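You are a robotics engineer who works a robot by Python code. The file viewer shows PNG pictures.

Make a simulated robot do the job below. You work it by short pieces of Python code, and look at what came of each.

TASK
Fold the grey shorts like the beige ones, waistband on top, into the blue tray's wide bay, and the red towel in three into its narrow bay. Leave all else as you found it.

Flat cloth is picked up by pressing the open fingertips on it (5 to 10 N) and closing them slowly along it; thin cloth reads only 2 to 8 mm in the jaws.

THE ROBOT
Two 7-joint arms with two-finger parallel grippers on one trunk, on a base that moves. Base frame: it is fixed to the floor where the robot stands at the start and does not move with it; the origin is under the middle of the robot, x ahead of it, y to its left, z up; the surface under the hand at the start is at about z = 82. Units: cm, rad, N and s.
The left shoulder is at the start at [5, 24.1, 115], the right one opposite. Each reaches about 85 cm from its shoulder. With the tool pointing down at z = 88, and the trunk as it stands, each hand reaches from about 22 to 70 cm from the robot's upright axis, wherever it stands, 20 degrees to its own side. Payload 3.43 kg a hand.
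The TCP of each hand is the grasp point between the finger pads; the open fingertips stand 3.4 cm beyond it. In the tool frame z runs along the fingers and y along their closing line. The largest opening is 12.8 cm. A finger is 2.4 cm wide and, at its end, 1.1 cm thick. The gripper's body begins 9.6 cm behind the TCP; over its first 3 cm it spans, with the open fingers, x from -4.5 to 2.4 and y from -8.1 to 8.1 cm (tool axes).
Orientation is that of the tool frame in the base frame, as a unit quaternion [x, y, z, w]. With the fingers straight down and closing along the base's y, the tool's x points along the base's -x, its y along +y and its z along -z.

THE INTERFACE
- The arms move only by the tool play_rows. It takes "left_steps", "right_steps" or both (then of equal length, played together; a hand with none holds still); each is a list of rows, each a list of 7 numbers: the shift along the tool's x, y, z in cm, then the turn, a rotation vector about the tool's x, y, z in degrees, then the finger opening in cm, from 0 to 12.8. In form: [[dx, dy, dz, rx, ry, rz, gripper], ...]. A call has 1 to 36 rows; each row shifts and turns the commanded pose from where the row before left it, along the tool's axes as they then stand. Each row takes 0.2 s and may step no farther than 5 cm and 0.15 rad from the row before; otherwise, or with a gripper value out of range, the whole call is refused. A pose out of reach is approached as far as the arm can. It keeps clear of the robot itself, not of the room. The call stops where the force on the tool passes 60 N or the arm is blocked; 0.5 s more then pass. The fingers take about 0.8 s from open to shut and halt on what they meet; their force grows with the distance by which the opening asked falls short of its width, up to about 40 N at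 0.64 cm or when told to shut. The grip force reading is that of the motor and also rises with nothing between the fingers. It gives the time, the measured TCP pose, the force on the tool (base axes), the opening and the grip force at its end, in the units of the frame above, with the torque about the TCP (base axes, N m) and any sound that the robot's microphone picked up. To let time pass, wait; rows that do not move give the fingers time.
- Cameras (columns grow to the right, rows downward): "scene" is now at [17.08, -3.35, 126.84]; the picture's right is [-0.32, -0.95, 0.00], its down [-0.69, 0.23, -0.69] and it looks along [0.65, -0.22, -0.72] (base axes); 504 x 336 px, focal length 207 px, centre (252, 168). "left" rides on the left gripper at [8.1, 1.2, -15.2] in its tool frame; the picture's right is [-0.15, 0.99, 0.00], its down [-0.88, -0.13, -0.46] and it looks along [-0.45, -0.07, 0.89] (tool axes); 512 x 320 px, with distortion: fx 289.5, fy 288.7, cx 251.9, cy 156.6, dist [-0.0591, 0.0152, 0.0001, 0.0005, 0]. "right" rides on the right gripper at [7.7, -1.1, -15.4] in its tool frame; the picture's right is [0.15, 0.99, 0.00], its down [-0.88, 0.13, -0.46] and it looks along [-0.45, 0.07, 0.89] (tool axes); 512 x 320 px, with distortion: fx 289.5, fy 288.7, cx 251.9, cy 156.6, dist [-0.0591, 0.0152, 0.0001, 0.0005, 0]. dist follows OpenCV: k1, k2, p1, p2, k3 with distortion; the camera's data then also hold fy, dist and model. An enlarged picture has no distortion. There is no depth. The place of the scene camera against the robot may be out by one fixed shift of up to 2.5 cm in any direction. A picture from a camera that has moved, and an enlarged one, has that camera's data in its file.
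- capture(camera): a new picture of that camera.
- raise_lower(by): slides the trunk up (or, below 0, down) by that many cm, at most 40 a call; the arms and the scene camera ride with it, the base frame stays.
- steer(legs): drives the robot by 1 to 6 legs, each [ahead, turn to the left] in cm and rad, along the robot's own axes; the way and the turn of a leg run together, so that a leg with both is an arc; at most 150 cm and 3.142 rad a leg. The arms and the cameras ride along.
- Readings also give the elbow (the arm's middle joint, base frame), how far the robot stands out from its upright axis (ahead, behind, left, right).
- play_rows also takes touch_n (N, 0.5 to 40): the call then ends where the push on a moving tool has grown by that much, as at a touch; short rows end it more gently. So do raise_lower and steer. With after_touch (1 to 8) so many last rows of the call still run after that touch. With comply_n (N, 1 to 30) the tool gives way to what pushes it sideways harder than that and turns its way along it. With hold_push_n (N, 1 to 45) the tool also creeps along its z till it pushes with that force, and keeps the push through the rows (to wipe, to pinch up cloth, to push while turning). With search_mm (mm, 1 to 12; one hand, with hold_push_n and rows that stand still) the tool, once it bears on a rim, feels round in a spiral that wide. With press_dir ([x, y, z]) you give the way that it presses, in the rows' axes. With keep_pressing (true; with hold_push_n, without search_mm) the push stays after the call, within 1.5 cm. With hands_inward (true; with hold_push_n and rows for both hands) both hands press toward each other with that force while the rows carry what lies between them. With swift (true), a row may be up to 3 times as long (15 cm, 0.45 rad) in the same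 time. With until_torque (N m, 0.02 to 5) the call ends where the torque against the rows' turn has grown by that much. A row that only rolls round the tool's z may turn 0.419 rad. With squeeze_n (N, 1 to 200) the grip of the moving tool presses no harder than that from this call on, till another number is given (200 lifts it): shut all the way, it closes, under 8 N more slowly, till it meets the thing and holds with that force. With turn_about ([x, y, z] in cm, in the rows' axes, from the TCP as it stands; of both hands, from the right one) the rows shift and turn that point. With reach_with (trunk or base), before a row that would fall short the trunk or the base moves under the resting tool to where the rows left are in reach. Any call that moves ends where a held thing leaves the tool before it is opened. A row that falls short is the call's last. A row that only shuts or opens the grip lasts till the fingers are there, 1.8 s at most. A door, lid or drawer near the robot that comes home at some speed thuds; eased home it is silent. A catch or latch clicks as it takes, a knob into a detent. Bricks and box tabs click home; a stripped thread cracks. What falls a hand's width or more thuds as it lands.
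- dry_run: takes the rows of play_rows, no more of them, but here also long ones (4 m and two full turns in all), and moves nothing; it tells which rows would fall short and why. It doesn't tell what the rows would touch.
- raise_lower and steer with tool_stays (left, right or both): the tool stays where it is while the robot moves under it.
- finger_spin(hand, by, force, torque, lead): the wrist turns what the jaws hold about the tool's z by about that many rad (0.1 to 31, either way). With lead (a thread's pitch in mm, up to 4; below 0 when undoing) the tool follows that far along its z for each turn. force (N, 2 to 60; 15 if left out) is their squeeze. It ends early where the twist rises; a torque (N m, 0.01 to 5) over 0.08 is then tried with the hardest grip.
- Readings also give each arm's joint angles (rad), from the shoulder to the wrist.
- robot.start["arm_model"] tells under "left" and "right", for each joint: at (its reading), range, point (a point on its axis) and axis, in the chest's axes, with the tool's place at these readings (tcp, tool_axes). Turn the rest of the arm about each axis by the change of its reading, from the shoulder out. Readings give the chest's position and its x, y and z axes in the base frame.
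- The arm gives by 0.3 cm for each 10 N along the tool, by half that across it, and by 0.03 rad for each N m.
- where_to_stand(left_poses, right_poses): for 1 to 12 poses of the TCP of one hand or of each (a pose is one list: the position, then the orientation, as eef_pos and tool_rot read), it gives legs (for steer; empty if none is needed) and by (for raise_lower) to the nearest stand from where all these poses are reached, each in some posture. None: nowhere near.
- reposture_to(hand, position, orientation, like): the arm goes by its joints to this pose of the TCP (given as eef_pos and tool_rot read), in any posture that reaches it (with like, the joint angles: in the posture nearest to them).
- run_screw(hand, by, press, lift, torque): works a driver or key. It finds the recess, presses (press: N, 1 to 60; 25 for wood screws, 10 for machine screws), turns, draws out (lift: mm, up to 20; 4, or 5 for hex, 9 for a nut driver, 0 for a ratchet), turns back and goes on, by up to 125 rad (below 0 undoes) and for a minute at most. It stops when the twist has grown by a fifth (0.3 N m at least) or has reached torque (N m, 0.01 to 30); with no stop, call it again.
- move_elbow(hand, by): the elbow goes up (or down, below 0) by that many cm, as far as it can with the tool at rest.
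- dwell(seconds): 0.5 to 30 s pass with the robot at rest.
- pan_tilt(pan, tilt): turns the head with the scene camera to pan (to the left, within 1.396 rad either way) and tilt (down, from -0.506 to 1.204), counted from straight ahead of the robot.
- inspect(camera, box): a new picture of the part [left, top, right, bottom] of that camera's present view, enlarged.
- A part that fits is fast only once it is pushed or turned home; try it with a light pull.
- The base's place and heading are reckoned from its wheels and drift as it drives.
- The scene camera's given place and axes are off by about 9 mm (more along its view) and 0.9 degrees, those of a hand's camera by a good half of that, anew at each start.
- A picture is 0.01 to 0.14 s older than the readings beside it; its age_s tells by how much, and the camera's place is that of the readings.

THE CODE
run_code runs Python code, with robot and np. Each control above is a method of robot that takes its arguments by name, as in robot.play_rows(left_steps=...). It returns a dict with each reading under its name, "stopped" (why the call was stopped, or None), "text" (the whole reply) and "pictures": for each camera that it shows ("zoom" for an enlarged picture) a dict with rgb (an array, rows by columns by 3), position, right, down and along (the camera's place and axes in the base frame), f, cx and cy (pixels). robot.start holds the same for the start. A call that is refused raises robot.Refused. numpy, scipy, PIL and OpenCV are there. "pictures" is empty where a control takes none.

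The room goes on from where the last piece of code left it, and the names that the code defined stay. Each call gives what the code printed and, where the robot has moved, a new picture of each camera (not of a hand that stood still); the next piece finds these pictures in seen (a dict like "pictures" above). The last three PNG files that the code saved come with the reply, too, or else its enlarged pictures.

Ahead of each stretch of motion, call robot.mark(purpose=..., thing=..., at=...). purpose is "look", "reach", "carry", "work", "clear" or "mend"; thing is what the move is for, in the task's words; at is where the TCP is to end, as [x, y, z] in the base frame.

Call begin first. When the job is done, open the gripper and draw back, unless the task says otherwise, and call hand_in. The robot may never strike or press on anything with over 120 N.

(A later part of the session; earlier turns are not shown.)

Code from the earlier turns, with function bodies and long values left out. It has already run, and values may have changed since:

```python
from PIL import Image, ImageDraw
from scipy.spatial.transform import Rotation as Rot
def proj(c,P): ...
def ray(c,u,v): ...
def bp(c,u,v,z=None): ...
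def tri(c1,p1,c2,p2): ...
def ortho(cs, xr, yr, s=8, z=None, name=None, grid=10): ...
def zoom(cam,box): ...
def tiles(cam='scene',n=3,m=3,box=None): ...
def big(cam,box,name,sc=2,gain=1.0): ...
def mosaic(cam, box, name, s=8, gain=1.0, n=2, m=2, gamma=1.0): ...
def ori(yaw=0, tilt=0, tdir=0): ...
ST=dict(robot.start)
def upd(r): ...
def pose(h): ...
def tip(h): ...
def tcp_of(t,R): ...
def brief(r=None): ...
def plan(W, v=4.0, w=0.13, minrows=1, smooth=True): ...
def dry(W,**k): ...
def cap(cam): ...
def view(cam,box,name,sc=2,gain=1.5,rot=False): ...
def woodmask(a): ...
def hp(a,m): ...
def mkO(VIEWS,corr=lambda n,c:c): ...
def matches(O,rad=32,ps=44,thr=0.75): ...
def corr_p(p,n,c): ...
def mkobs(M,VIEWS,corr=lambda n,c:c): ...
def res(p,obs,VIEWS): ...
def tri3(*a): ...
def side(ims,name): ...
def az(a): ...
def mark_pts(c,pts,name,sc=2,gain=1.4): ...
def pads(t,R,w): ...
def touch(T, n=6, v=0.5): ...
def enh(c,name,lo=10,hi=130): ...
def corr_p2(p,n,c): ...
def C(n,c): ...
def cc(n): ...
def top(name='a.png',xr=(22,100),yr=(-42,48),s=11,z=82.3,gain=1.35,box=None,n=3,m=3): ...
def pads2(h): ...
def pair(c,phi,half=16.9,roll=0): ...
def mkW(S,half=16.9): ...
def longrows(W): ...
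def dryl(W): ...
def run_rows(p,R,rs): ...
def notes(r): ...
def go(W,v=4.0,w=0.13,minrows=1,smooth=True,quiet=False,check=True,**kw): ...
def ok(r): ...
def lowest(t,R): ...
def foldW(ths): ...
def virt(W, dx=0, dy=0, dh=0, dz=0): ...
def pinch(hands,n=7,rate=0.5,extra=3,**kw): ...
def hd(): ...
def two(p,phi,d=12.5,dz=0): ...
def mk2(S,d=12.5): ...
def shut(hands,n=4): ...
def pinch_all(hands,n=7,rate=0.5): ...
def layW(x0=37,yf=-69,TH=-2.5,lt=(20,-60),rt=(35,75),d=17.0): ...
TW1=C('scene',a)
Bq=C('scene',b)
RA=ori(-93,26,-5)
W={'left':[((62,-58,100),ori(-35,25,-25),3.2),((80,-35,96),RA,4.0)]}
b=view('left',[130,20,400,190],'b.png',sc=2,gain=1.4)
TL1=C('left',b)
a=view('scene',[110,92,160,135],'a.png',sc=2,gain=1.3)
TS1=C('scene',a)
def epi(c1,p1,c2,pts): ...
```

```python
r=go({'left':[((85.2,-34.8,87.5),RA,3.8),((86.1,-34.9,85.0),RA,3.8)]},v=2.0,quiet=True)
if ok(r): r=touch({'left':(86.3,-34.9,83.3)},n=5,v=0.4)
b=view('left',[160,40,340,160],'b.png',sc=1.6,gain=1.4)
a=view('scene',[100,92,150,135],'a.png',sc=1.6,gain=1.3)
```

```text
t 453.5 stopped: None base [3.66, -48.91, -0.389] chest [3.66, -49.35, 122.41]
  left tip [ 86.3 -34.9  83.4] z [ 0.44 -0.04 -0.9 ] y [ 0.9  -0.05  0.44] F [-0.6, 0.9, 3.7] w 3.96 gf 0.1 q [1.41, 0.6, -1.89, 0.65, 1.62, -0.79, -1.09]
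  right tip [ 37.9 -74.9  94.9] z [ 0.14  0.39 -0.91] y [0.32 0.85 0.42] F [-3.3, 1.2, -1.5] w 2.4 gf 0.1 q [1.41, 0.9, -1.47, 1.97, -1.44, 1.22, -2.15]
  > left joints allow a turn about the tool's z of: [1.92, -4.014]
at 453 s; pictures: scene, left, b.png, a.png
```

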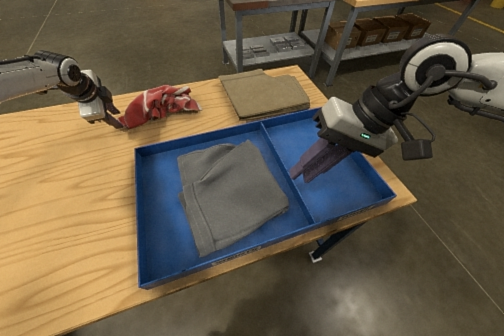

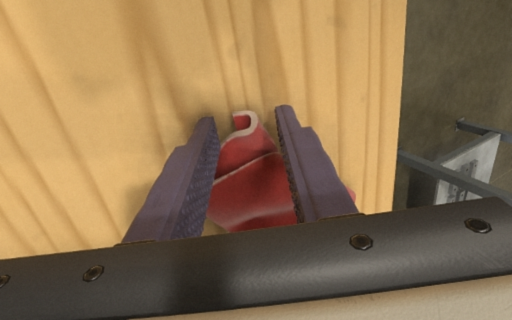

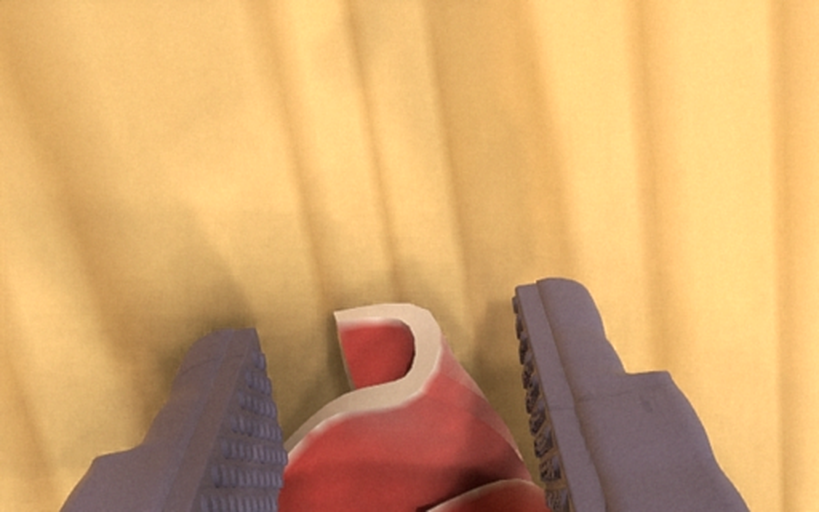

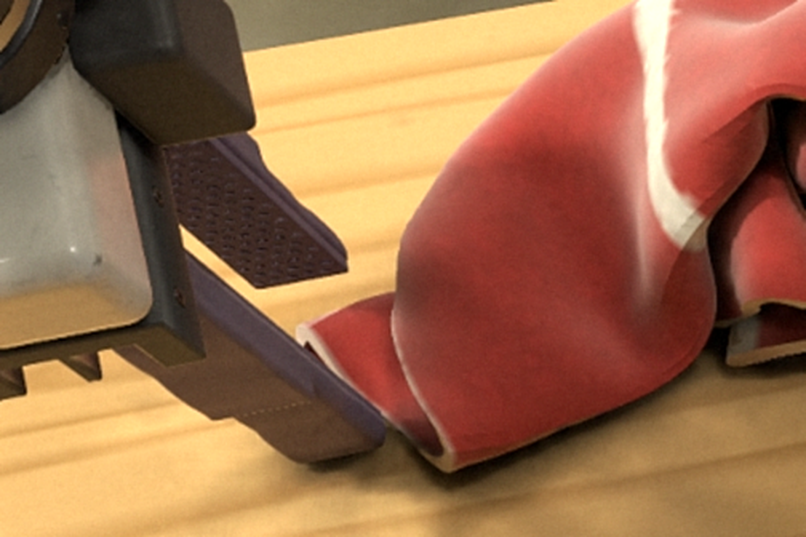

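```python
r=go({'left':[((86.9,-34.9,83.15),RA,2.8),((87.1,-34.9,82.75),RA,1.2),((87.1,-34.9,82.65),RA,0.0)]},v=0.1,w=0.1,minrows=12,smooth=False,quiet=True)
r=shut('left'); brief(r)
b=view('left',[160,40,340,160],'b.png',sc=1.6,gain=1.4)
a=view('scene',[100,92,150,135],'a.png',sc=1.6,gain=1.3)
```

```text
t 467.8 stopped: None base [3.66, -48.92, -0.389] chest [3.64, -49.36, 122.41]
  left tip [ 87.2 -35.   82.9] z [ 0.44 -0.05 -0.9 ] y [ 0.9  -0.04  0.44] F [-1.3, 1.7, 5.1] w 0.4 gf 13.8 q [1.36, 0.52, -1.83, 0.48, 1.68, -0.8, -1.22]
  right tip [ 37.9 -74.9  94.9] z [ 0.14  0.39 -0.91] y [0.32 0.85 0.42] F [-3.7, 0.4, -1.0] w 2.4 gf 0.1 q [1.41, 0.9, -1.47, 1.97, -1.44, 1.22, -2.15]
  > left joints allow a turn about the tool's z of: [1.745, -4.189]
at 468 s; pictures: scene, left, b.png, a.png
```

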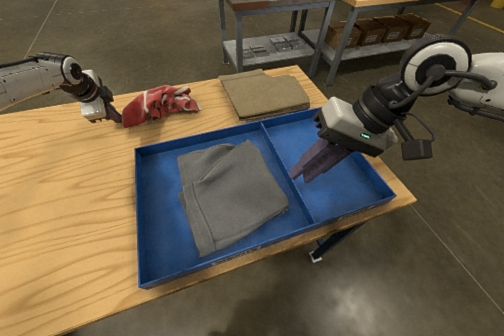

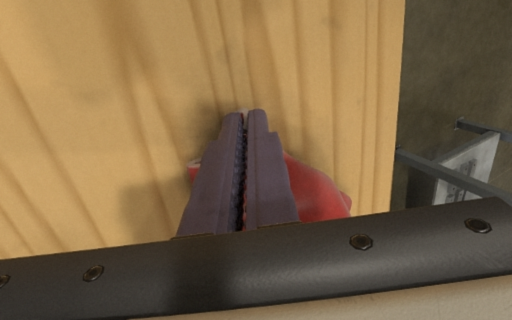

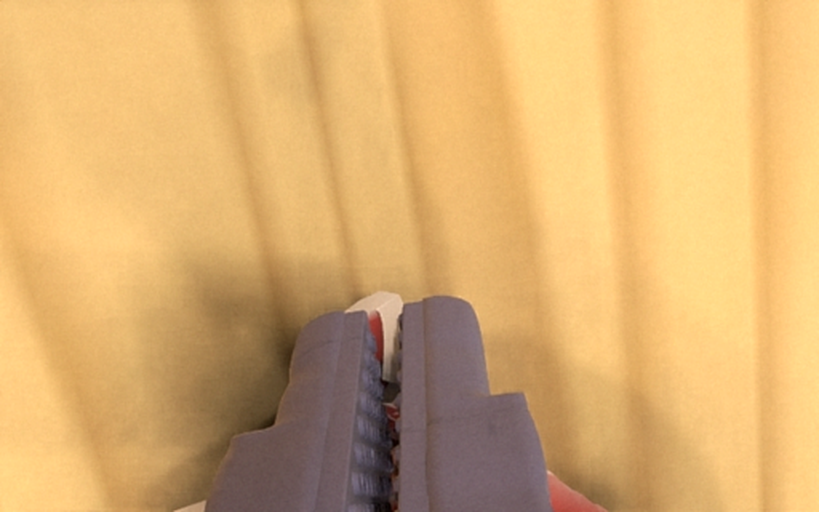

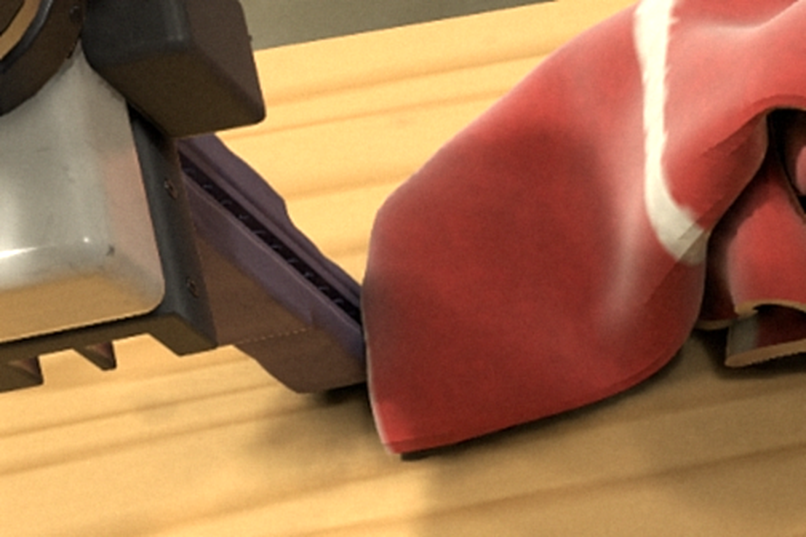

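```python
W={'left':[((84,-29,92),ori(-90,30,-2)),((75,-18,112),ori(-85,48,5)),((64,-12,132),ori(-82,68,12)),((60,-12,146),ori(-80,80,15))]}
dry(W)
```

```text
19 rows: every row is in reach
at 468 s; pictures: scene
```

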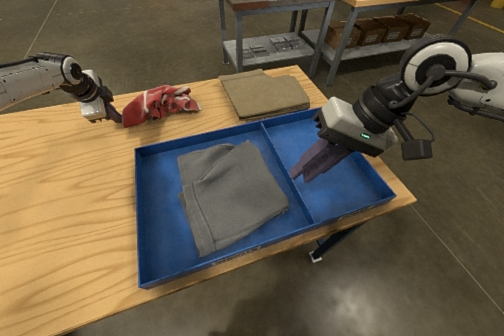

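```python
robot.mark(purpose='carry',thing='red towel',at=[float(x) for x in tcp_of(*W['left'][-1])])
r=go(W,v=[2.0,3.2,3.2,2.6],w=0.11)
v=view('scene',[0,0,250,336],'a.png',sc=1.5,gain=1.3)
```

```text
t 473.7 stopped: None base [3.66, -48.92, -0.389] chest [3.7, -49.35, 122.28]
  left tip [ 60.  -12.2 145.9] z [ 0.95  0.25 -0.18] y [ 0.2  -0.04  0.98] F [-3.2, 3.3, 3.8] w 0.4 gf 12.6 q [2.5, 1.47, -1.31, 2.07, 0.93, -1.81, -0.96]
  right tip [ 38.  -74.9  94.9] z [ 0.14  0.39 -0.91] y [0.32 0.85 0.42] F [-1.3, 1.1, 1.1] w 2.4 gf 0.1 q [1.41, 0.9, -1.47, 1.97, -1.44, 1.22, -2.15]
  > left joints allow a turn about the tool's z of: [1.92, -3.84]
at 475 s; pictures: scene, left, a.png
```

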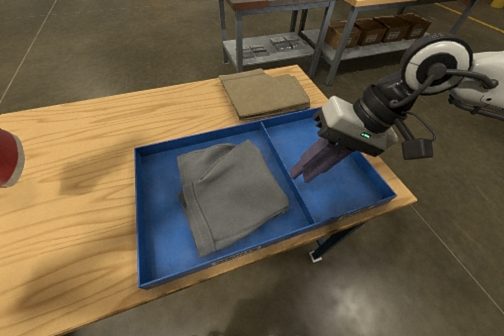

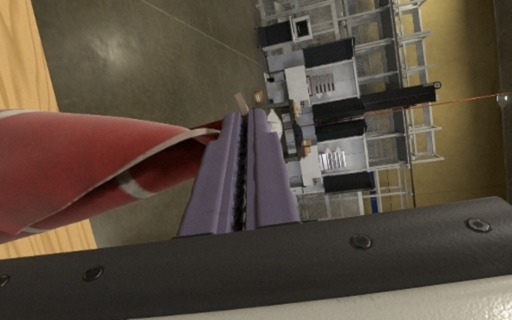

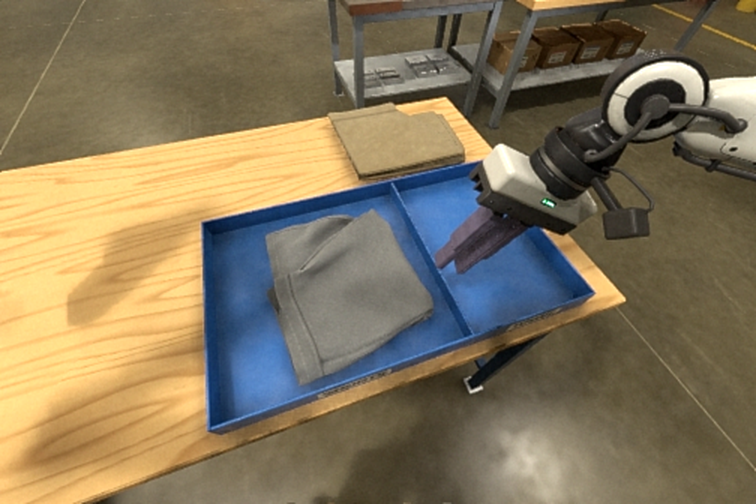

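```python
robot.mark(purpose='look',thing='red towel',at=[float(x) for x in pose('left')[0]])
r=upd(robot.pan_tilt(pan=0.98,tilt=0.40)); brief(r)
cs=cc('scene')
a=view('scene',[130,10,370,330],'a.png',sc=2,gain=1.4)
```

```text
t 477.0 stopped: None base [3.66, -48.92, -0.389] chest [3.69, -49.35, 122.28]
  left tip [ 60.  -12.2 145.8] z [ 0.95  0.26 -0.18] y [ 0.2  -0.04  0.98] F [-3.1, 3.2, 3.9] w 0.4 gf 12.5 q [2.5, 1.48, -1.32, 2.07, 0.93, -1.81, -0.96]
  right tip [ 38.  -74.9  94.9] z [ 0.14  0.39 -0.91] y [0.32 0.85 0.42] F [-1.3, 1.1, 1.2] w 2.4 gf 0.0 q [1.41, 0.9, -1.47, 1.97, -1.44, 1.22, -2.15]
at 478 s; pictures: scene, a.png
```

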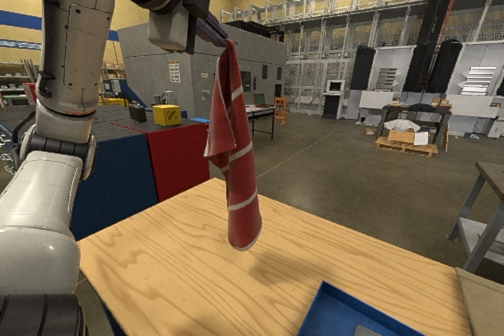

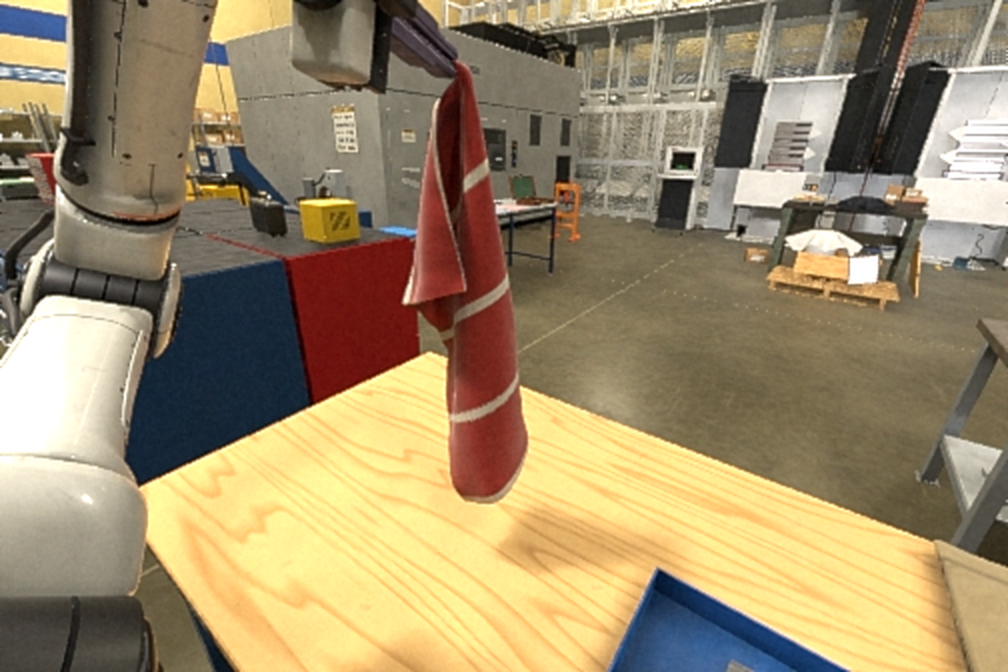

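```python
a=view('scene',[170,90,275,175],'a.png',sc=2,gain=1.6); A=C('scene',a)
b=view('scene',[185,30,275,110],'b.png',sc=1.5,gain=1.6)
cs=cc('scene')
# heights on the vertical through the tip
t=tip('left')
def on_vert(c,u,v,xy):
    d=ray(c,u,v); o=c['position']; s=np.dot(np.array(xy)-o[:2],d[:2])/np.dot(d[:2],d[:2]); return (o+s*d).round(1)
for n,p in [('tip',(229,42)),('s1',(238,93)),('s2',(242,152)),('s3',(243,205)),('bottom',(243,250)),('corner',(233,147)),('corner2',(204,156))]:
    print(n,on_vert(cs,*p,t[:2]))
print(cs['position'])
```

```text
tip [ 61.  -13.4 145.5]
s1 [ 62.  -14.9 135.4]
s2 [ 62.5 -15.7 121.1]
s3 [ 62.7 -16.  105.1]
bottom [ 62.8 -16.1  88.2]
corner [ 61.3 -13.8 122.4]
corner2 [ 56.1  -8.5 120.3]
[ 21.33862335 -45.2510647  138.06572715]
at 482 s; pictures: a.png, b.png
```

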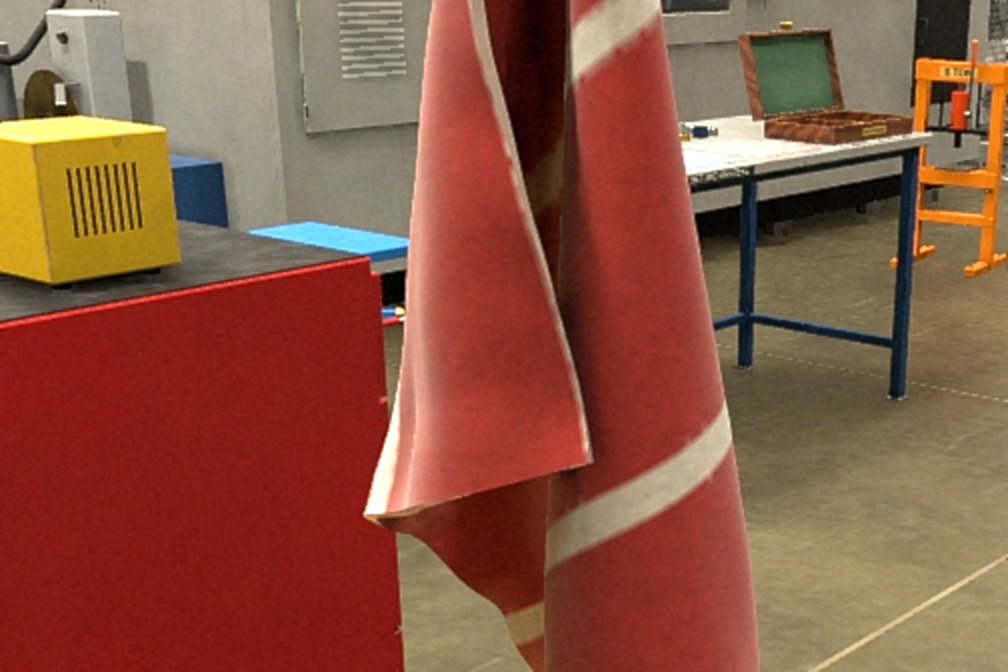

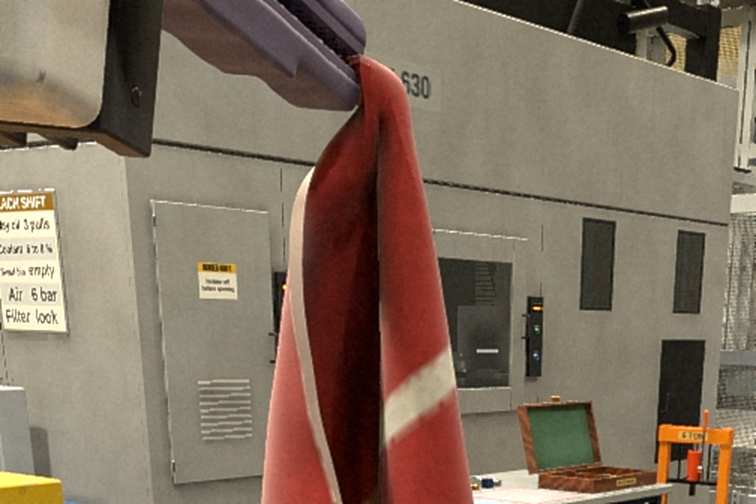

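```python
robot.mark(purpose='reach',thing='red towel',at=[55,-18,122])
r=upd(robot.steer(legs=[[0,0.85]],tool_stays='left')); brief(r)
r=upd(robot.pan_tilt(pan=0.0,tilt=0.40))
cs=cc('scene')
a=view('scene',[150,20,330,260],'a.png',sc=2,gain=1.4)
```

```text
t 490.0 stopped: None base [3.6, -49.57, 0.452] chest [3.7, -49.37, 122.3]
  left tip [ 60.3 -12.7 145.9] z [ 0.95  0.25 -0.18] y [ 0.2  -0.04  0.98] F [-2.7, -0.1, 3.3] w 0.4 gf 12.6 q [2.12, 0.5, -1.4, 1.52, 0.96, -1.13, -0.68]
  right tip [ 45.6 -40.9  94.9] z [-0.2   0.37 -0.91] y [-0.42  0.81  0.42] F [-1.4, -0.6, 0.9] w 2.4 gf 0.0 q [1.4, 0.9, -1.46, 1.97, -1.44, 1.23, -2.15]
at 492 s; pictures: scene, right, left, a.png
```

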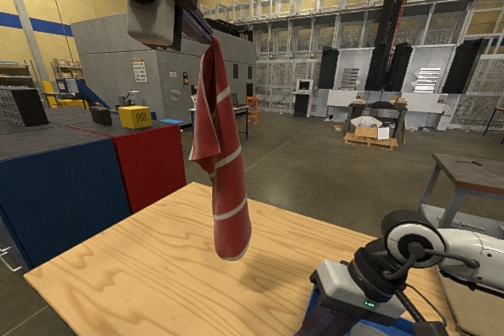

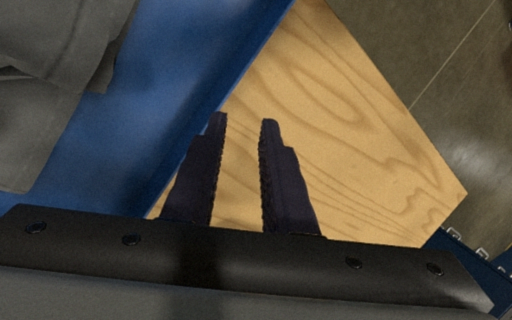

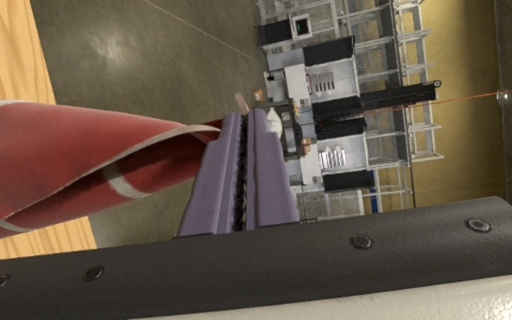

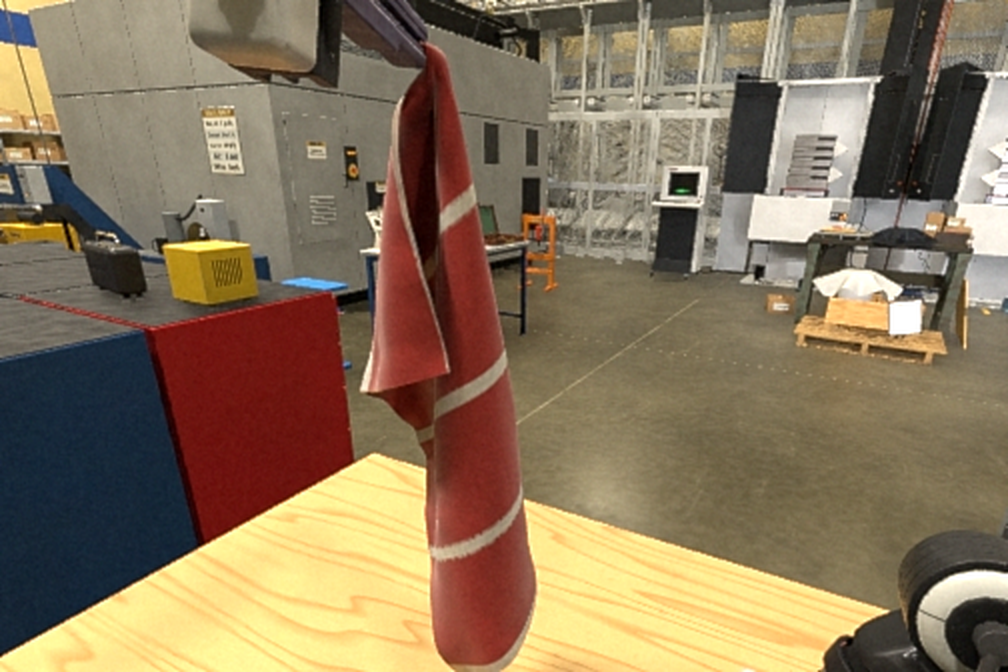

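```python
RL=Rot.from_euler('z',-28,degrees=True)*pose('left')[1]
RR=ori(-80,85,100)
W={'left':[((58.5,-16,146),Rot.from_euler('z',-14,degrees=True)*pose('left')[1]),((56.5,-19,146),RL)],
   'right':[((52,-39,108),ori(-25,55,105),3.0),((56,-35,121),RR,3.5)]}
dry(W)
dryl({'left':W['left']+[W['left'][-1]],'right':W['right']+[((53,-18,122),RR)]})
```

```text
16 rows: every row is in reach
every row is in reach
at 492 s; pictures: scene
```

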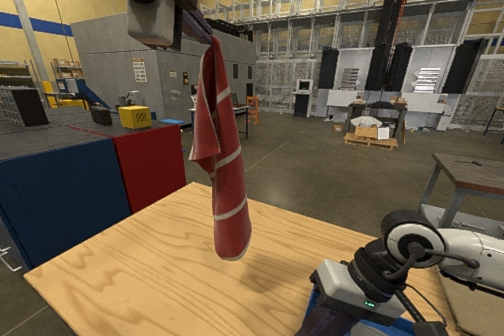

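```python
robot.mark(purpose='reach',thing='red towel',at=[float(x) for x in tcp_of((53,-18,122),RR)])
r=go(W,v=3.2,w=0.12)
r=upd(robot.dwell(seconds=1.5))
cs=cc('scene'); cr=cc('right')
a=view('scene',[190,70,320,200],'a.png',sc=1.6,gain=1.5); A=C('scene',a)
b=view('right',[140,0,380,150],'b.png',sc=1.8,gain=1.7); B=C('right',b)
```

```text
t 496.1 stopped: None base [3.6, -49.57, 0.452] chest [3.69, -49.35, 122.32]
  left tip [ 56.5 -19.  146. ] z [ 0.96 -0.23 -0.18] y [ 0.16 -0.13  0.98] F [-2.5, 0.1, 3.4] w 0.4 gf 12.1 q [2.0, 0.68, -1.21, 1.6, 1.43, -0.87, -1.2]
  right tip [ 56.1 -35.  121. ] z [-0.18  0.98 -0.09] y [ 0.98  0.18 -0.01] F [1.2, 0.4, 1.6] w 3.28 gf 0.1 q [1.28, 1.1, -1.16, 1.72, -0.43, 0.75, -1.21]
  > left joints allow a turn about the tool's z of: [1.745, -4.189]
  > right joints allow a turn about the tool's z of: [5.061, -2.269]
at 499 s; pictures: scene, right, left, a.png, b.png
```

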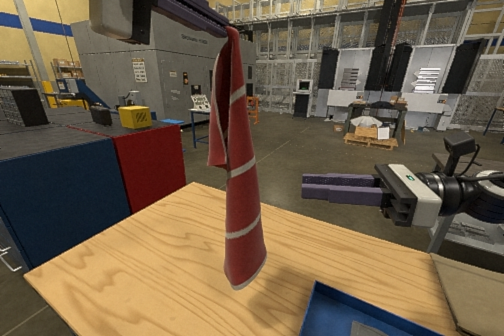

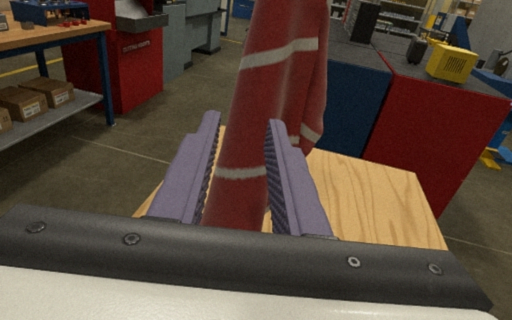

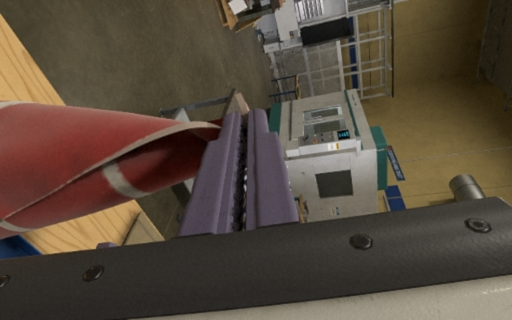

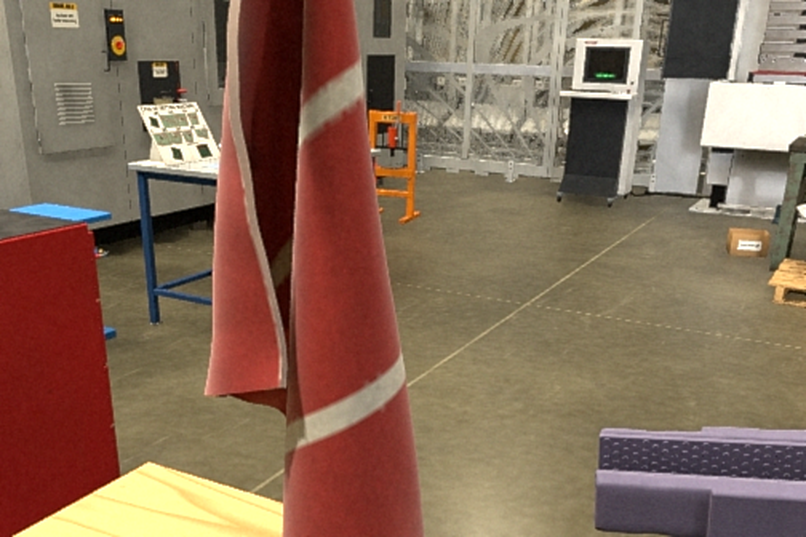

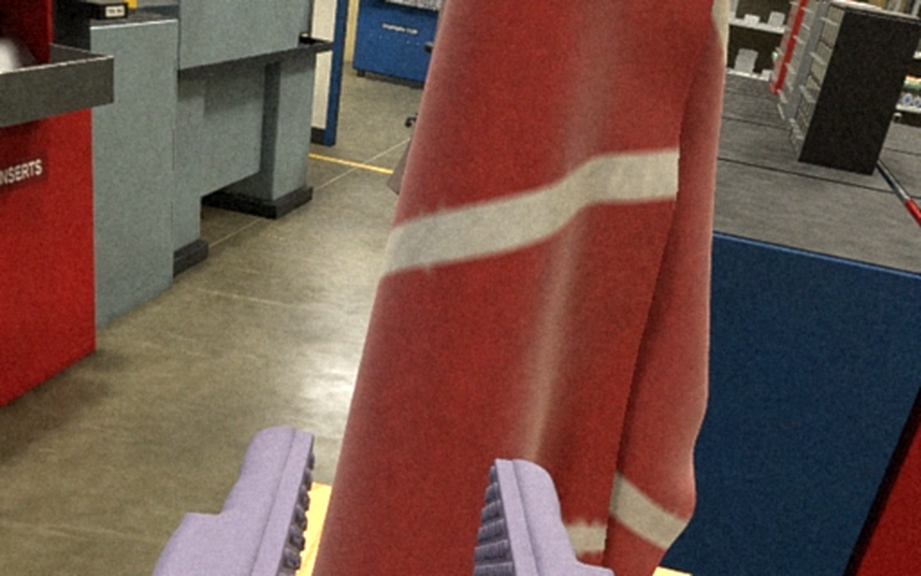

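```python
t0=np.array([60,-12.2,145.8]); t1=tip('left'); Rz=Rot.from_euler('z',-28.5,degrees=True)
def tr(p): return t1+Rz.apply(np.array(p,float)-t0)
def tri_rays(*rs):
    A_=np.zeros((3,3));b_=np.zeros(3)
    for o,d in rs:
        d=d/np.linalg.norm(d); M=np.eye(3)-np.outer(d,d); A_+=M;b_+=M@o
    P=np.linalg.solve(A_,b_); return P.round(1),[round(float(np.linalg.norm(np.cross(P-o,d/np.linalg.norm(d)))),2) for o,d in rs]
o1=tr([21.34,-45.25,138.07]); print(o1,A['position'])
print('B',tri_rays((o1,tr([61.3,-13.8,122.4])-o1),(A['position'],ray(A,285,386))))
print('fold',tri_rays((o1,tr([56.1,-8.5,120.3])-o1),(A['position'],ray(A,206,393))))
print('long edge at stripe2',tri3((A,(290,438)),(B,(678,173))))
cl=cc('left')
for pl in [(150,136),(120,155),(100,170),(60,195),(30,212),(3,226)]:
    best=min(((tri3((cl,pl),(A,ps))[1][0],ps) for ps in [(u,v) for v,u in zip(np.arange(0,387,6),np.interp(np.arange(0,387,6),[0,100,160,230,300,350,386],[235,233,243,255,274,283,284]))]))
    print(pl,best,tri3((cl,pl),(A,best[1]))[0])
c_=view('left',[0,80,240,250],'c.png',sc=1.8,gain=1.7)
```

```text
[  6.73799259 -29.60825597 138.27066105] [ 21.79091356 -40.33450605 138.10572715]
B (array([ 50.3, -22.1, 124.7]), [0.04, 0.04])
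fold (array([ 56.2, -13.4, 120.3]), [0.3, 0.3])
long edge at stripe2 (array([ 59.1, -17.4, 121.7]), [3.74, 3.74])
(150, 136) (0.19, (np.float64(235.0), np.int64(0))) [ 55.2 -17.2 139.9]
(120, 155) (0.04, (np.float64(234.04), np.int64(48))) [ 54.2 -17.6 137.9]
(100, 170) (0.01, (np.float64(233.32), np.int64(84))) [ 53.4 -18.  136.4]
(60, 195) (0.0, (np.float64(247.45714285714286), np.int64(186))) [ 52.6 -19.1 132.5]
(30, 212) (0.0, (np.float64(269.1142857142857), np.int64(282))) [ 52.3 -20.2 128.5]
(3, 226) (0.04, (np.float64(283.44444444444446), np.int64(366))) [ 51.9 -21.1 124.9]
at 499 s; pictures: c.png
```

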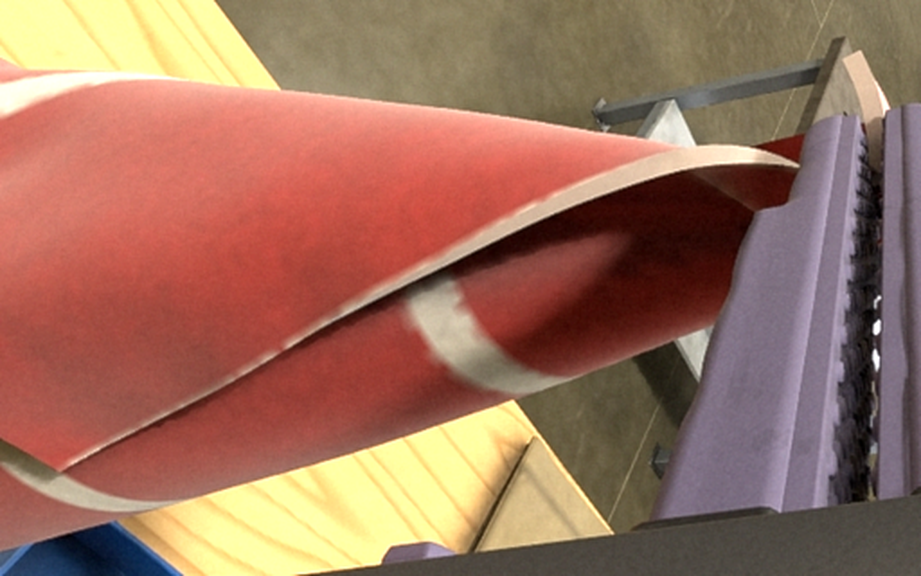

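```python
Cl=C('left',c_)
print('B',tri3((A,(285,386)),(Cl,(64,471))))
for ps in [(275,388),(265,389),(255,390),(245,391),(235,392)]: print(ps,tri3((A,ps),(Cl,(2,438))))
# body silhouette: stripe-2 crossing
for n,(pa,pb) in {'body left/right-cam left':((290,438),(388,255)),'mid':((350,410),(480,225)),'m2':((400,372),(560,205)),'m3':((403,368),(678,173))}.items(): print(n,tri3((A,pa),(B,pb)))
print('B in right cam',proj(B,np.array([51.7,-21.3,124])), 'fold', proj(B,np.array([56.2,-13.4,120.3])))
b2=view('right',[130,0,400,230],'b.png',sc=1.8,gain=1.9); B2=C('right',b2)
print(proj(B2,np.array([51.7,-21.3,124])), proj(B2,np.array([56.2,-13.4,120.3])), B2['position'])
```

```text
B (array([ 52.5, -21. , 123.9]), [0.27, 0.27])
(275, 388) (array([ 52.9, -19.9, 123.3]), [0.06, 0.06])
(265, 389) (array([ 52.7, -19.7, 123.4]), [0.14, 0.14])
(255, 390) (array([ 52.4, -19.5, 123.5]), [0.34, 0.34])
(245, 391) (array([ 52.2, -19.3, 123.6]), [0.54, 0.54])
(235, 392) (array([ 52. , -19.1, 123.7]), [0.74, 0.74])
body left/right-cam left (array([ 52.5, -20.9, 121.5]), [0.39, 0.39])
mid (array([ 55.2, -22.6, 122.8]), [0.87, 0.87])
m2 (array([ 57.3, -24.2, 124.2]), [0.74, 0.74])
m3 (array([ 59.8, -23.4, 124.5]), [1.68, 1.68])
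B in right cam [360.86344594 178.55492705] fold [519.17762812 270.26738522]
[382.72679256 117.90233464] [486.17282078 177.82930647] [ 58.65238355 -53.28899752 130.61434262]
at 499 s; pictures: b.png
```

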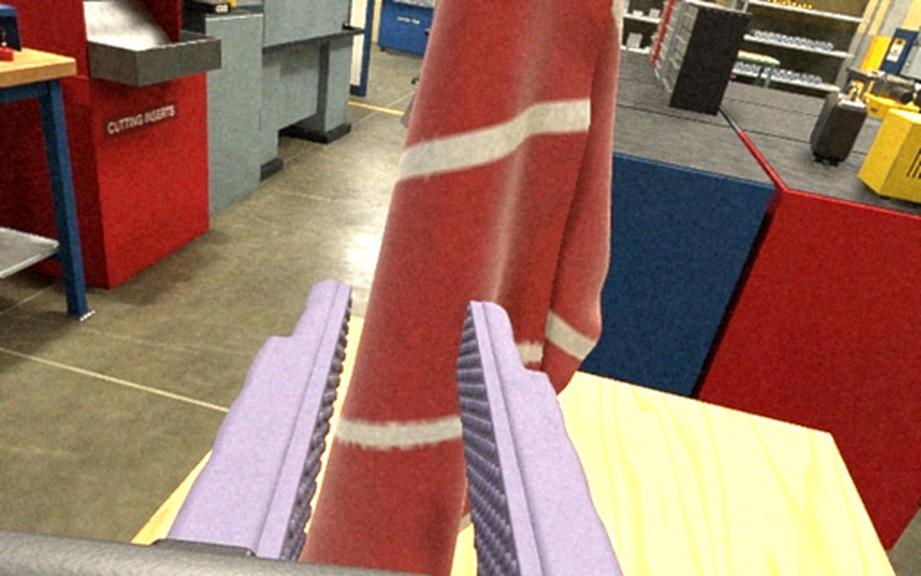

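```python
def curve(c,pts,n=400):
    pts=np.array(pts,float); s=np.r_[0,np.cumsum(np.linalg.norm(np.diff(pts,axis=0),axis=1))]; t=np.linspace(0,s[-1],n)
    return np.stack([np.interp(t,s,pts[:,k]) for k in(0,1)],1)
def match(c1,p1,c2,p2,n=10):
    q2=curve(c2,p2); out=[]
    for p in curve(c1,p1,n):
        e=[tri3((c1,p),(c2,q)) for q in q2[::2]]
        k=int(np.argmin([x[1][0] for x in e])); out.append((e[k][0],e[k][1][0]))
    return out
edge=match(A,[(235,0),(232,60),(233,100),(243,160),(255,230),(274,300),(283,350),(284,386)],Cl,[(795,165),(720,152),(660,168),(540,215),(420,275),(300,340),(170,412),(64,471)],9)
for e in edge: print('edge',e)
b3=view('right',[200,0,340,88],'b.png',sc=1.6,gain=1.9)
body=match(A,[(301,100),(296,200),(292,300),(288,386),(285,450)],B2,[(440,-40),(432,0),(413,100),(396,180),(368,300)],6)
for e in body: print('body',e)
```

```text
edge (array([ 54.8, -17.4, 139.7]), 0.0)
edge (array([ 54.1, -17.6, 137.8]), 0.01)
edge (array([ 53.6, -17.9, 135.9]), 0.01)
edge (array([ 53.3, -18.4, 134. ]), 0.01)
edge (array([ 53. , -18.9, 132. ]), 0.0)
edge (array([ 52.8, -19.4, 130.1]), 0.0)
edge (array([ 52.8, -20. , 128. ]), 0.0)
edge (array([ 52.6, -20.5, 126. ]), 0.02)
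edge (array([ 52.5, -21. , 123.9]), 0.31)
body (array([ 53.4, -21.3, 133.1]), 2.86)
body (array([ 53.4, -21. , 131.7]), 1.47)
body (array([ 53.2, -21. , 130.2]), 0.02)
body (array([ 53. , -20.9, 127.2]), 0.01)
body (array([ 52.8, -20.8, 123.9]), 0.0)
body (array([ 52.4, -20.7, 120.5]), 0.01)
at 499 s; pictures: b.png
```

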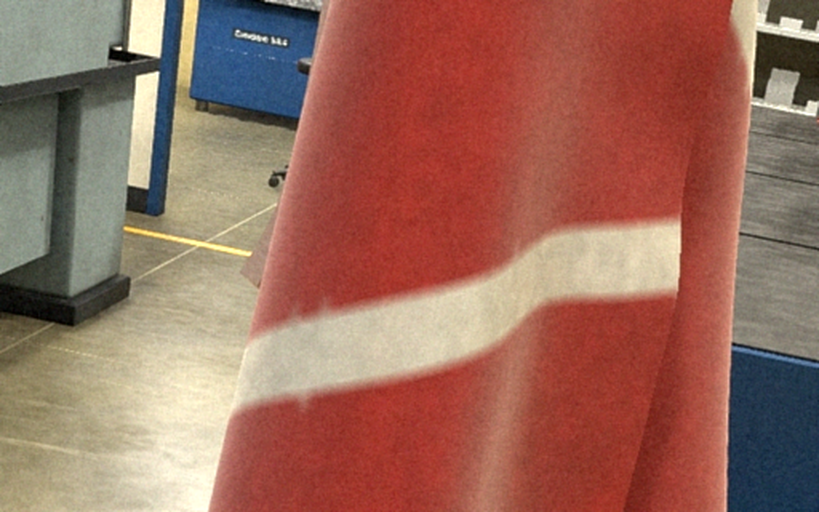

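```python
t1=tip('left'); R1=pose('left')[1]; t2=np.array([59.5,-14.5,146]); Rz=Rot.from_euler('z',35,degrees=True)
E=t2+Rz.apply(np.array([53.3,-18.4,134])-t1); print(E)
aa=85; RR=ori(aa-180,88,aa)
P=E+1.05*az(aa+90)-6*az(aa)
W={'left':[(t2,Rz*R1)],'right':[(P,RR,3.0)]}
dry(W); dryl({'left':W['left']*3,'right':W['right']+[(P+7.5*az(aa),RR),(P+7.5*az(aa)-[0,0,9],RR)]})
robot.mark(purpose='reach',thing='red towel',at=[float(x) for x in tcp_of(P+7.5*az(aa)-[0,0,9],RR)])
r=go(W,v=2.0,w=0.07)
r=upd(robot.dwell(seconds=2.0))
a=view('scene',[170,50,290,190],'a.png',sc=1.6,gain=1.5); A=C('scene',a)
b=view('right',[130,10,400,230],'b.png',sc=1.8,gain=1.9); B=C('right',b)
c_=view('left',[0,80,240,250],'c.png',sc=1.8,gain=1.7); Cl=C('left',c_)
```

```text
[ 56.54245031 -15.82585001 133.99933895]
5 rows: every row is in reach
every row is in reach
t 501.6 stopped: None base [3.59, -49.57, 0.452] chest [3.67, -49.33, 122.3]
  left tip [ 59.5 -14.4 146.1] z [ 0.91  0.37 -0.18] y [ 0.2  -0.01  0.98] F [-3.8, -0.9, 3.6] w 0.4 gf 12.1 q [2.17, 0.41, -1.43, 1.52, 0.88, -1.29, -0.53]
  right tip [ 55.  -21.7 134.1] z [ 0.09  1.   -0.04] y [ 1.   -0.09  0.  ] F [0.8, -0.7, 4.2] w 2.96 gf 0.1 q [2.04, 0.78, -1.77, 1.78, -0.79, 0.11, -0.43]
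  > left joints allow a turn about the tool's z of: [2.618, -4.363]
  > right joints allow a turn about the tool's z of: [5.411, -2.967]
at 506 s; pictures: scene, right, left, a.png, b.png, c.png
```

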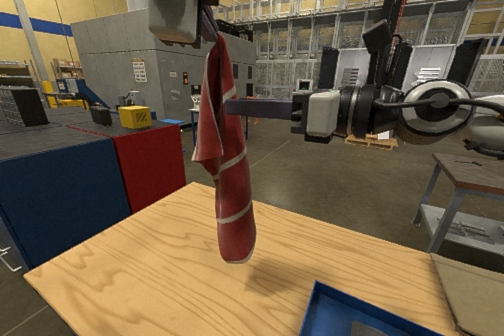

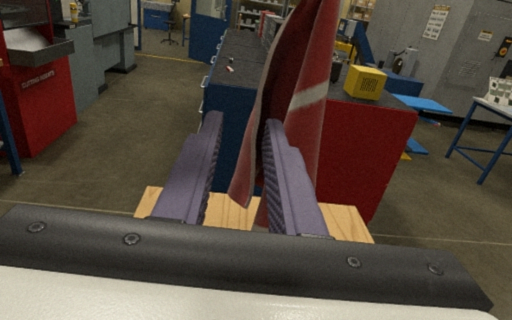

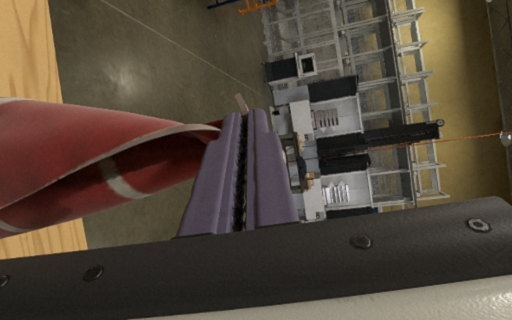

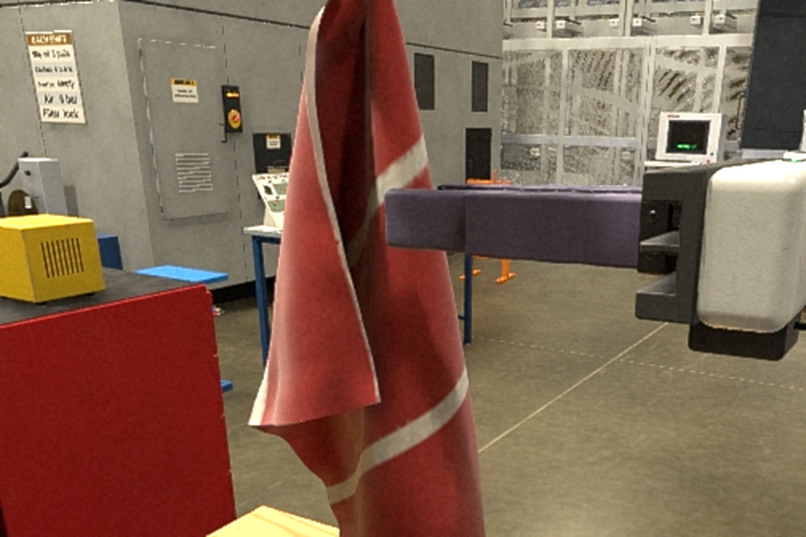

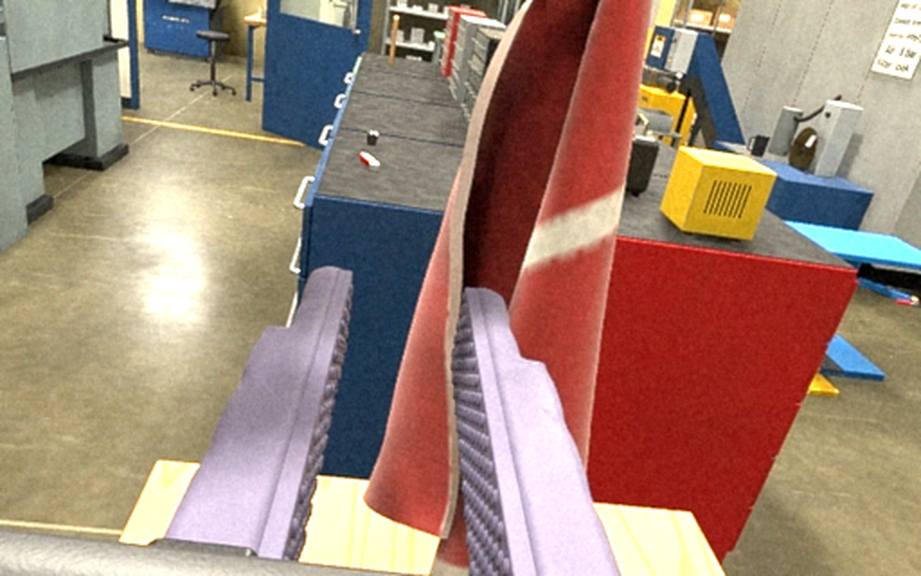

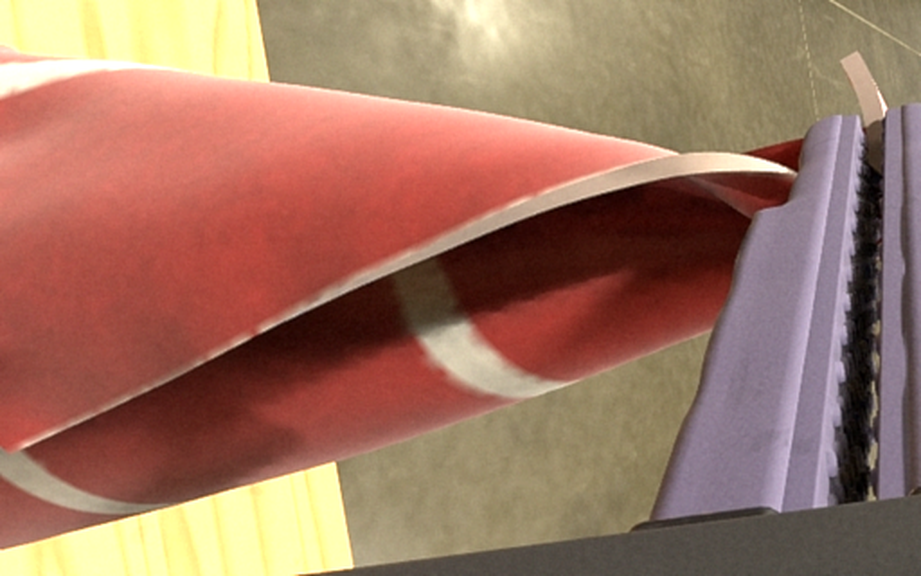

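```python
print('B',tri3((A,(379,402)),(B,(444,538)),(Cl,(17,449))), tri3((A,(379,402)),(B,(444,538))))
print('fold',tri3((A,(250,424)),(B,(365,500))))
edge=match(A,[(311,50),(311,100),(320,170),(338,240),(358,305),(372,360),(378,402)],B,[(525,5),(492,70),(472,140),(457,220),(454,290),(450,380),(452,470),(444,538)],8)
for e in edge: print('edge',e)
for p in [(365,500),(385,512),(410,525),(430,533)]:
    best=min((tri3((A,q),(B,p))[1][0],tuple(q)) for q in curve(A,[(250,424),(290,422),(330,414),(379,402)],80)); print('low edge',p,best[0],tri3((A,best[1]),(B,p))[0])
print(tip('right'),B['position'])
```

```text
B (array([ 58. , -17.4, 122.9]), [0.71, 0.64, 0.45]) (array([ 58.7, -16.6, 122.4]), [0.5, 0.5])
fold (array([ 55.5, -10.3, 120.2]), [1.37, 1.37])
edge (array([ 58.2, -13.1, 141.1]), 0.02)
edge (array([ 57.7, -13.4, 138.7]), 0.01)
edge (array([ 57.5, -13.7, 136.3]), 0.02)
edge (array([ 57.5, -14.2, 133.8]), 0.02)
edge (array([ 57.8, -14.7, 131.3]), 0.03)
edge (array([ 58. , -15.4, 128.7]), 0.01)
edge (array([ 58.6, -15.7, 125.8]), 0.02)
edge (array([ 58.9, -16. , 122.7]), 0.02)
low edge (365, 500) 0.0 [ 55.2 -16.3 123.4]
low edge (385, 512) 0.01 [ 56.  -17.3 123.6]
low edge (410, 525) 0.18 [ 57.  -17.4 123.3]
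low edge (430, 533) 0.37 [ 58.  -16.9 122.8]
[ 54.98228724 -21.73580367 134.04415245] [ 52.55210276 -40.5102618  142.69111325]
at 506 s; pictures: none, as the robot has not moved
```

```python
ims=[]
for k in range(4):
    z=view('right',[220,150,300,230],'x.png',sc=0.6,gain=1.9); ims.append(Image.fromarray(z['rgb']))
side(ims,'c.png')
a=view('scene',[180,120,260,190],'a.png',sc=1.6,gain=1.5); A=C('scene',a)
b=view('right',[190,100,330,230],'b.png',sc=1.6,gain=1.9); B=C('right',b)
c_=view('left',[0,80,240,250],'c.png',sc=1.8,gain=1.7); Cl=C('left',c_)
side(ims,'d.png')
```

```text
at 506 s; pictures: b.png, c.png, d.png
```

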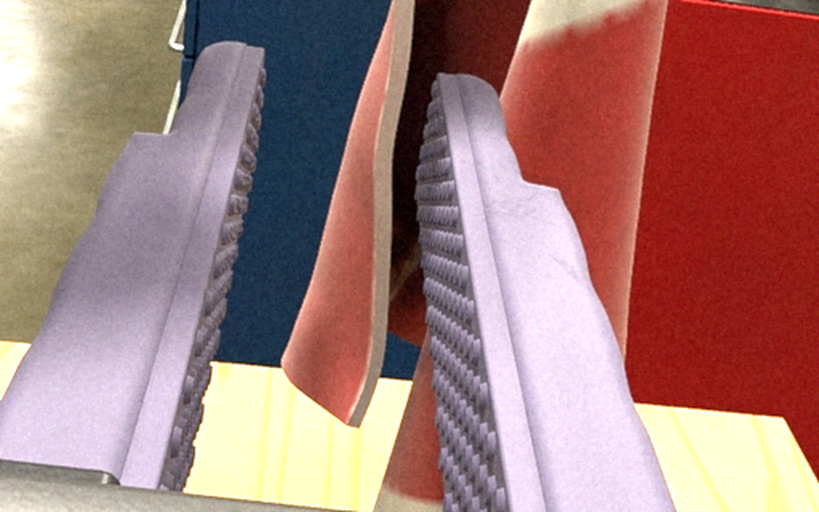

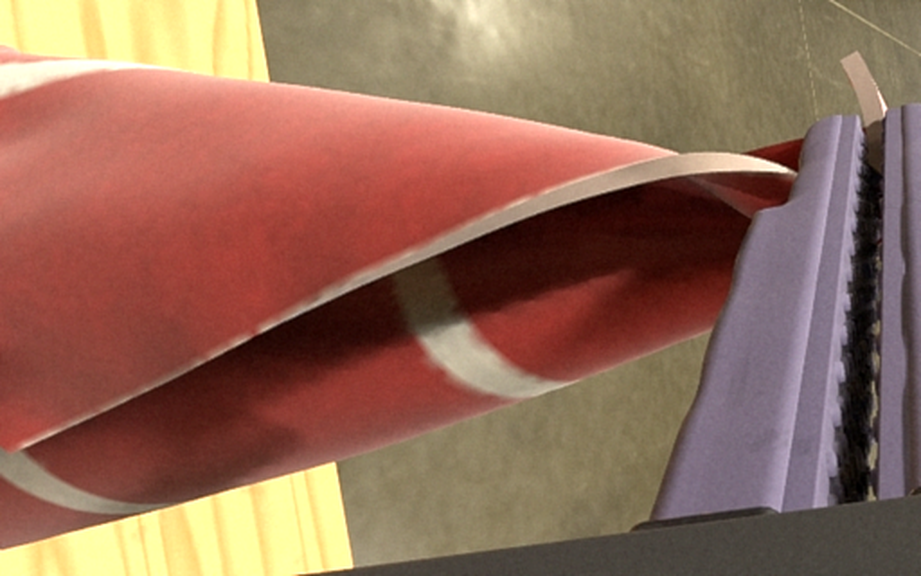

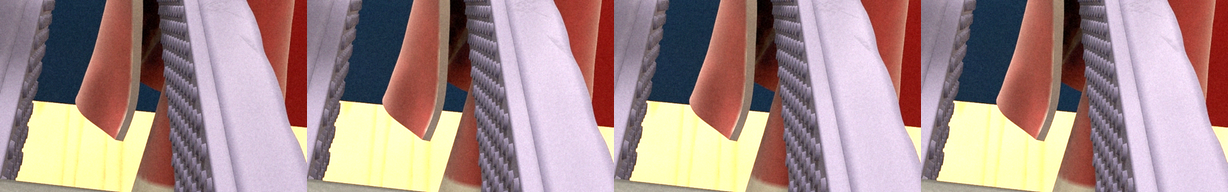

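```python
print('B r+l',tri3((B,(354,426)),(Cl,(17,449))))
a=view('scene',[185,85,265,175],'a.png',sc=2,gain=1.5); A=C('scene',a)
p,R=pose('right'); w=ST['right_width']
for sx in(1.2,-1.2):
    for sy in (-(w/2+1.1),-w/2,w/2):
        q=p+R.apply([sx,sy,3.4]); print(sx,round(sy,2),q.round(1),proj(A,q).round(0), proj(B,q).round(0))
print(proj(A,tri3((B,(354,426)),(Cl,(17,449)))[0]))
```

```text
B r+l (array([ 57.1, -17.7, 123.7]), [0.06, 0.06])
1.2 -2.58 [ 52.4 -21.5 135.2] [526. 105.] [207.  46.]
1.2 -1.48 [ 53.5 -21.6 135.2] [555. 102.] [269.  55.]
1.2 1.48 [ 56.5 -21.8 135.2] [627.  95.] [433.  78.]
-1.2 -2.58 [ 52.4 -21.6 132.8] [532. 216.] [196. 168.]
-1.2 -1.48 [ 53.5 -21.6 132.8] [560. 211.] [255. 176.]
-1.2 1.48 [ 56.5 -21.9 132.8] [630. 197.] [411. 197.]
[508.7168481  513.30301473]
at 506 s; pictures: a.png
```

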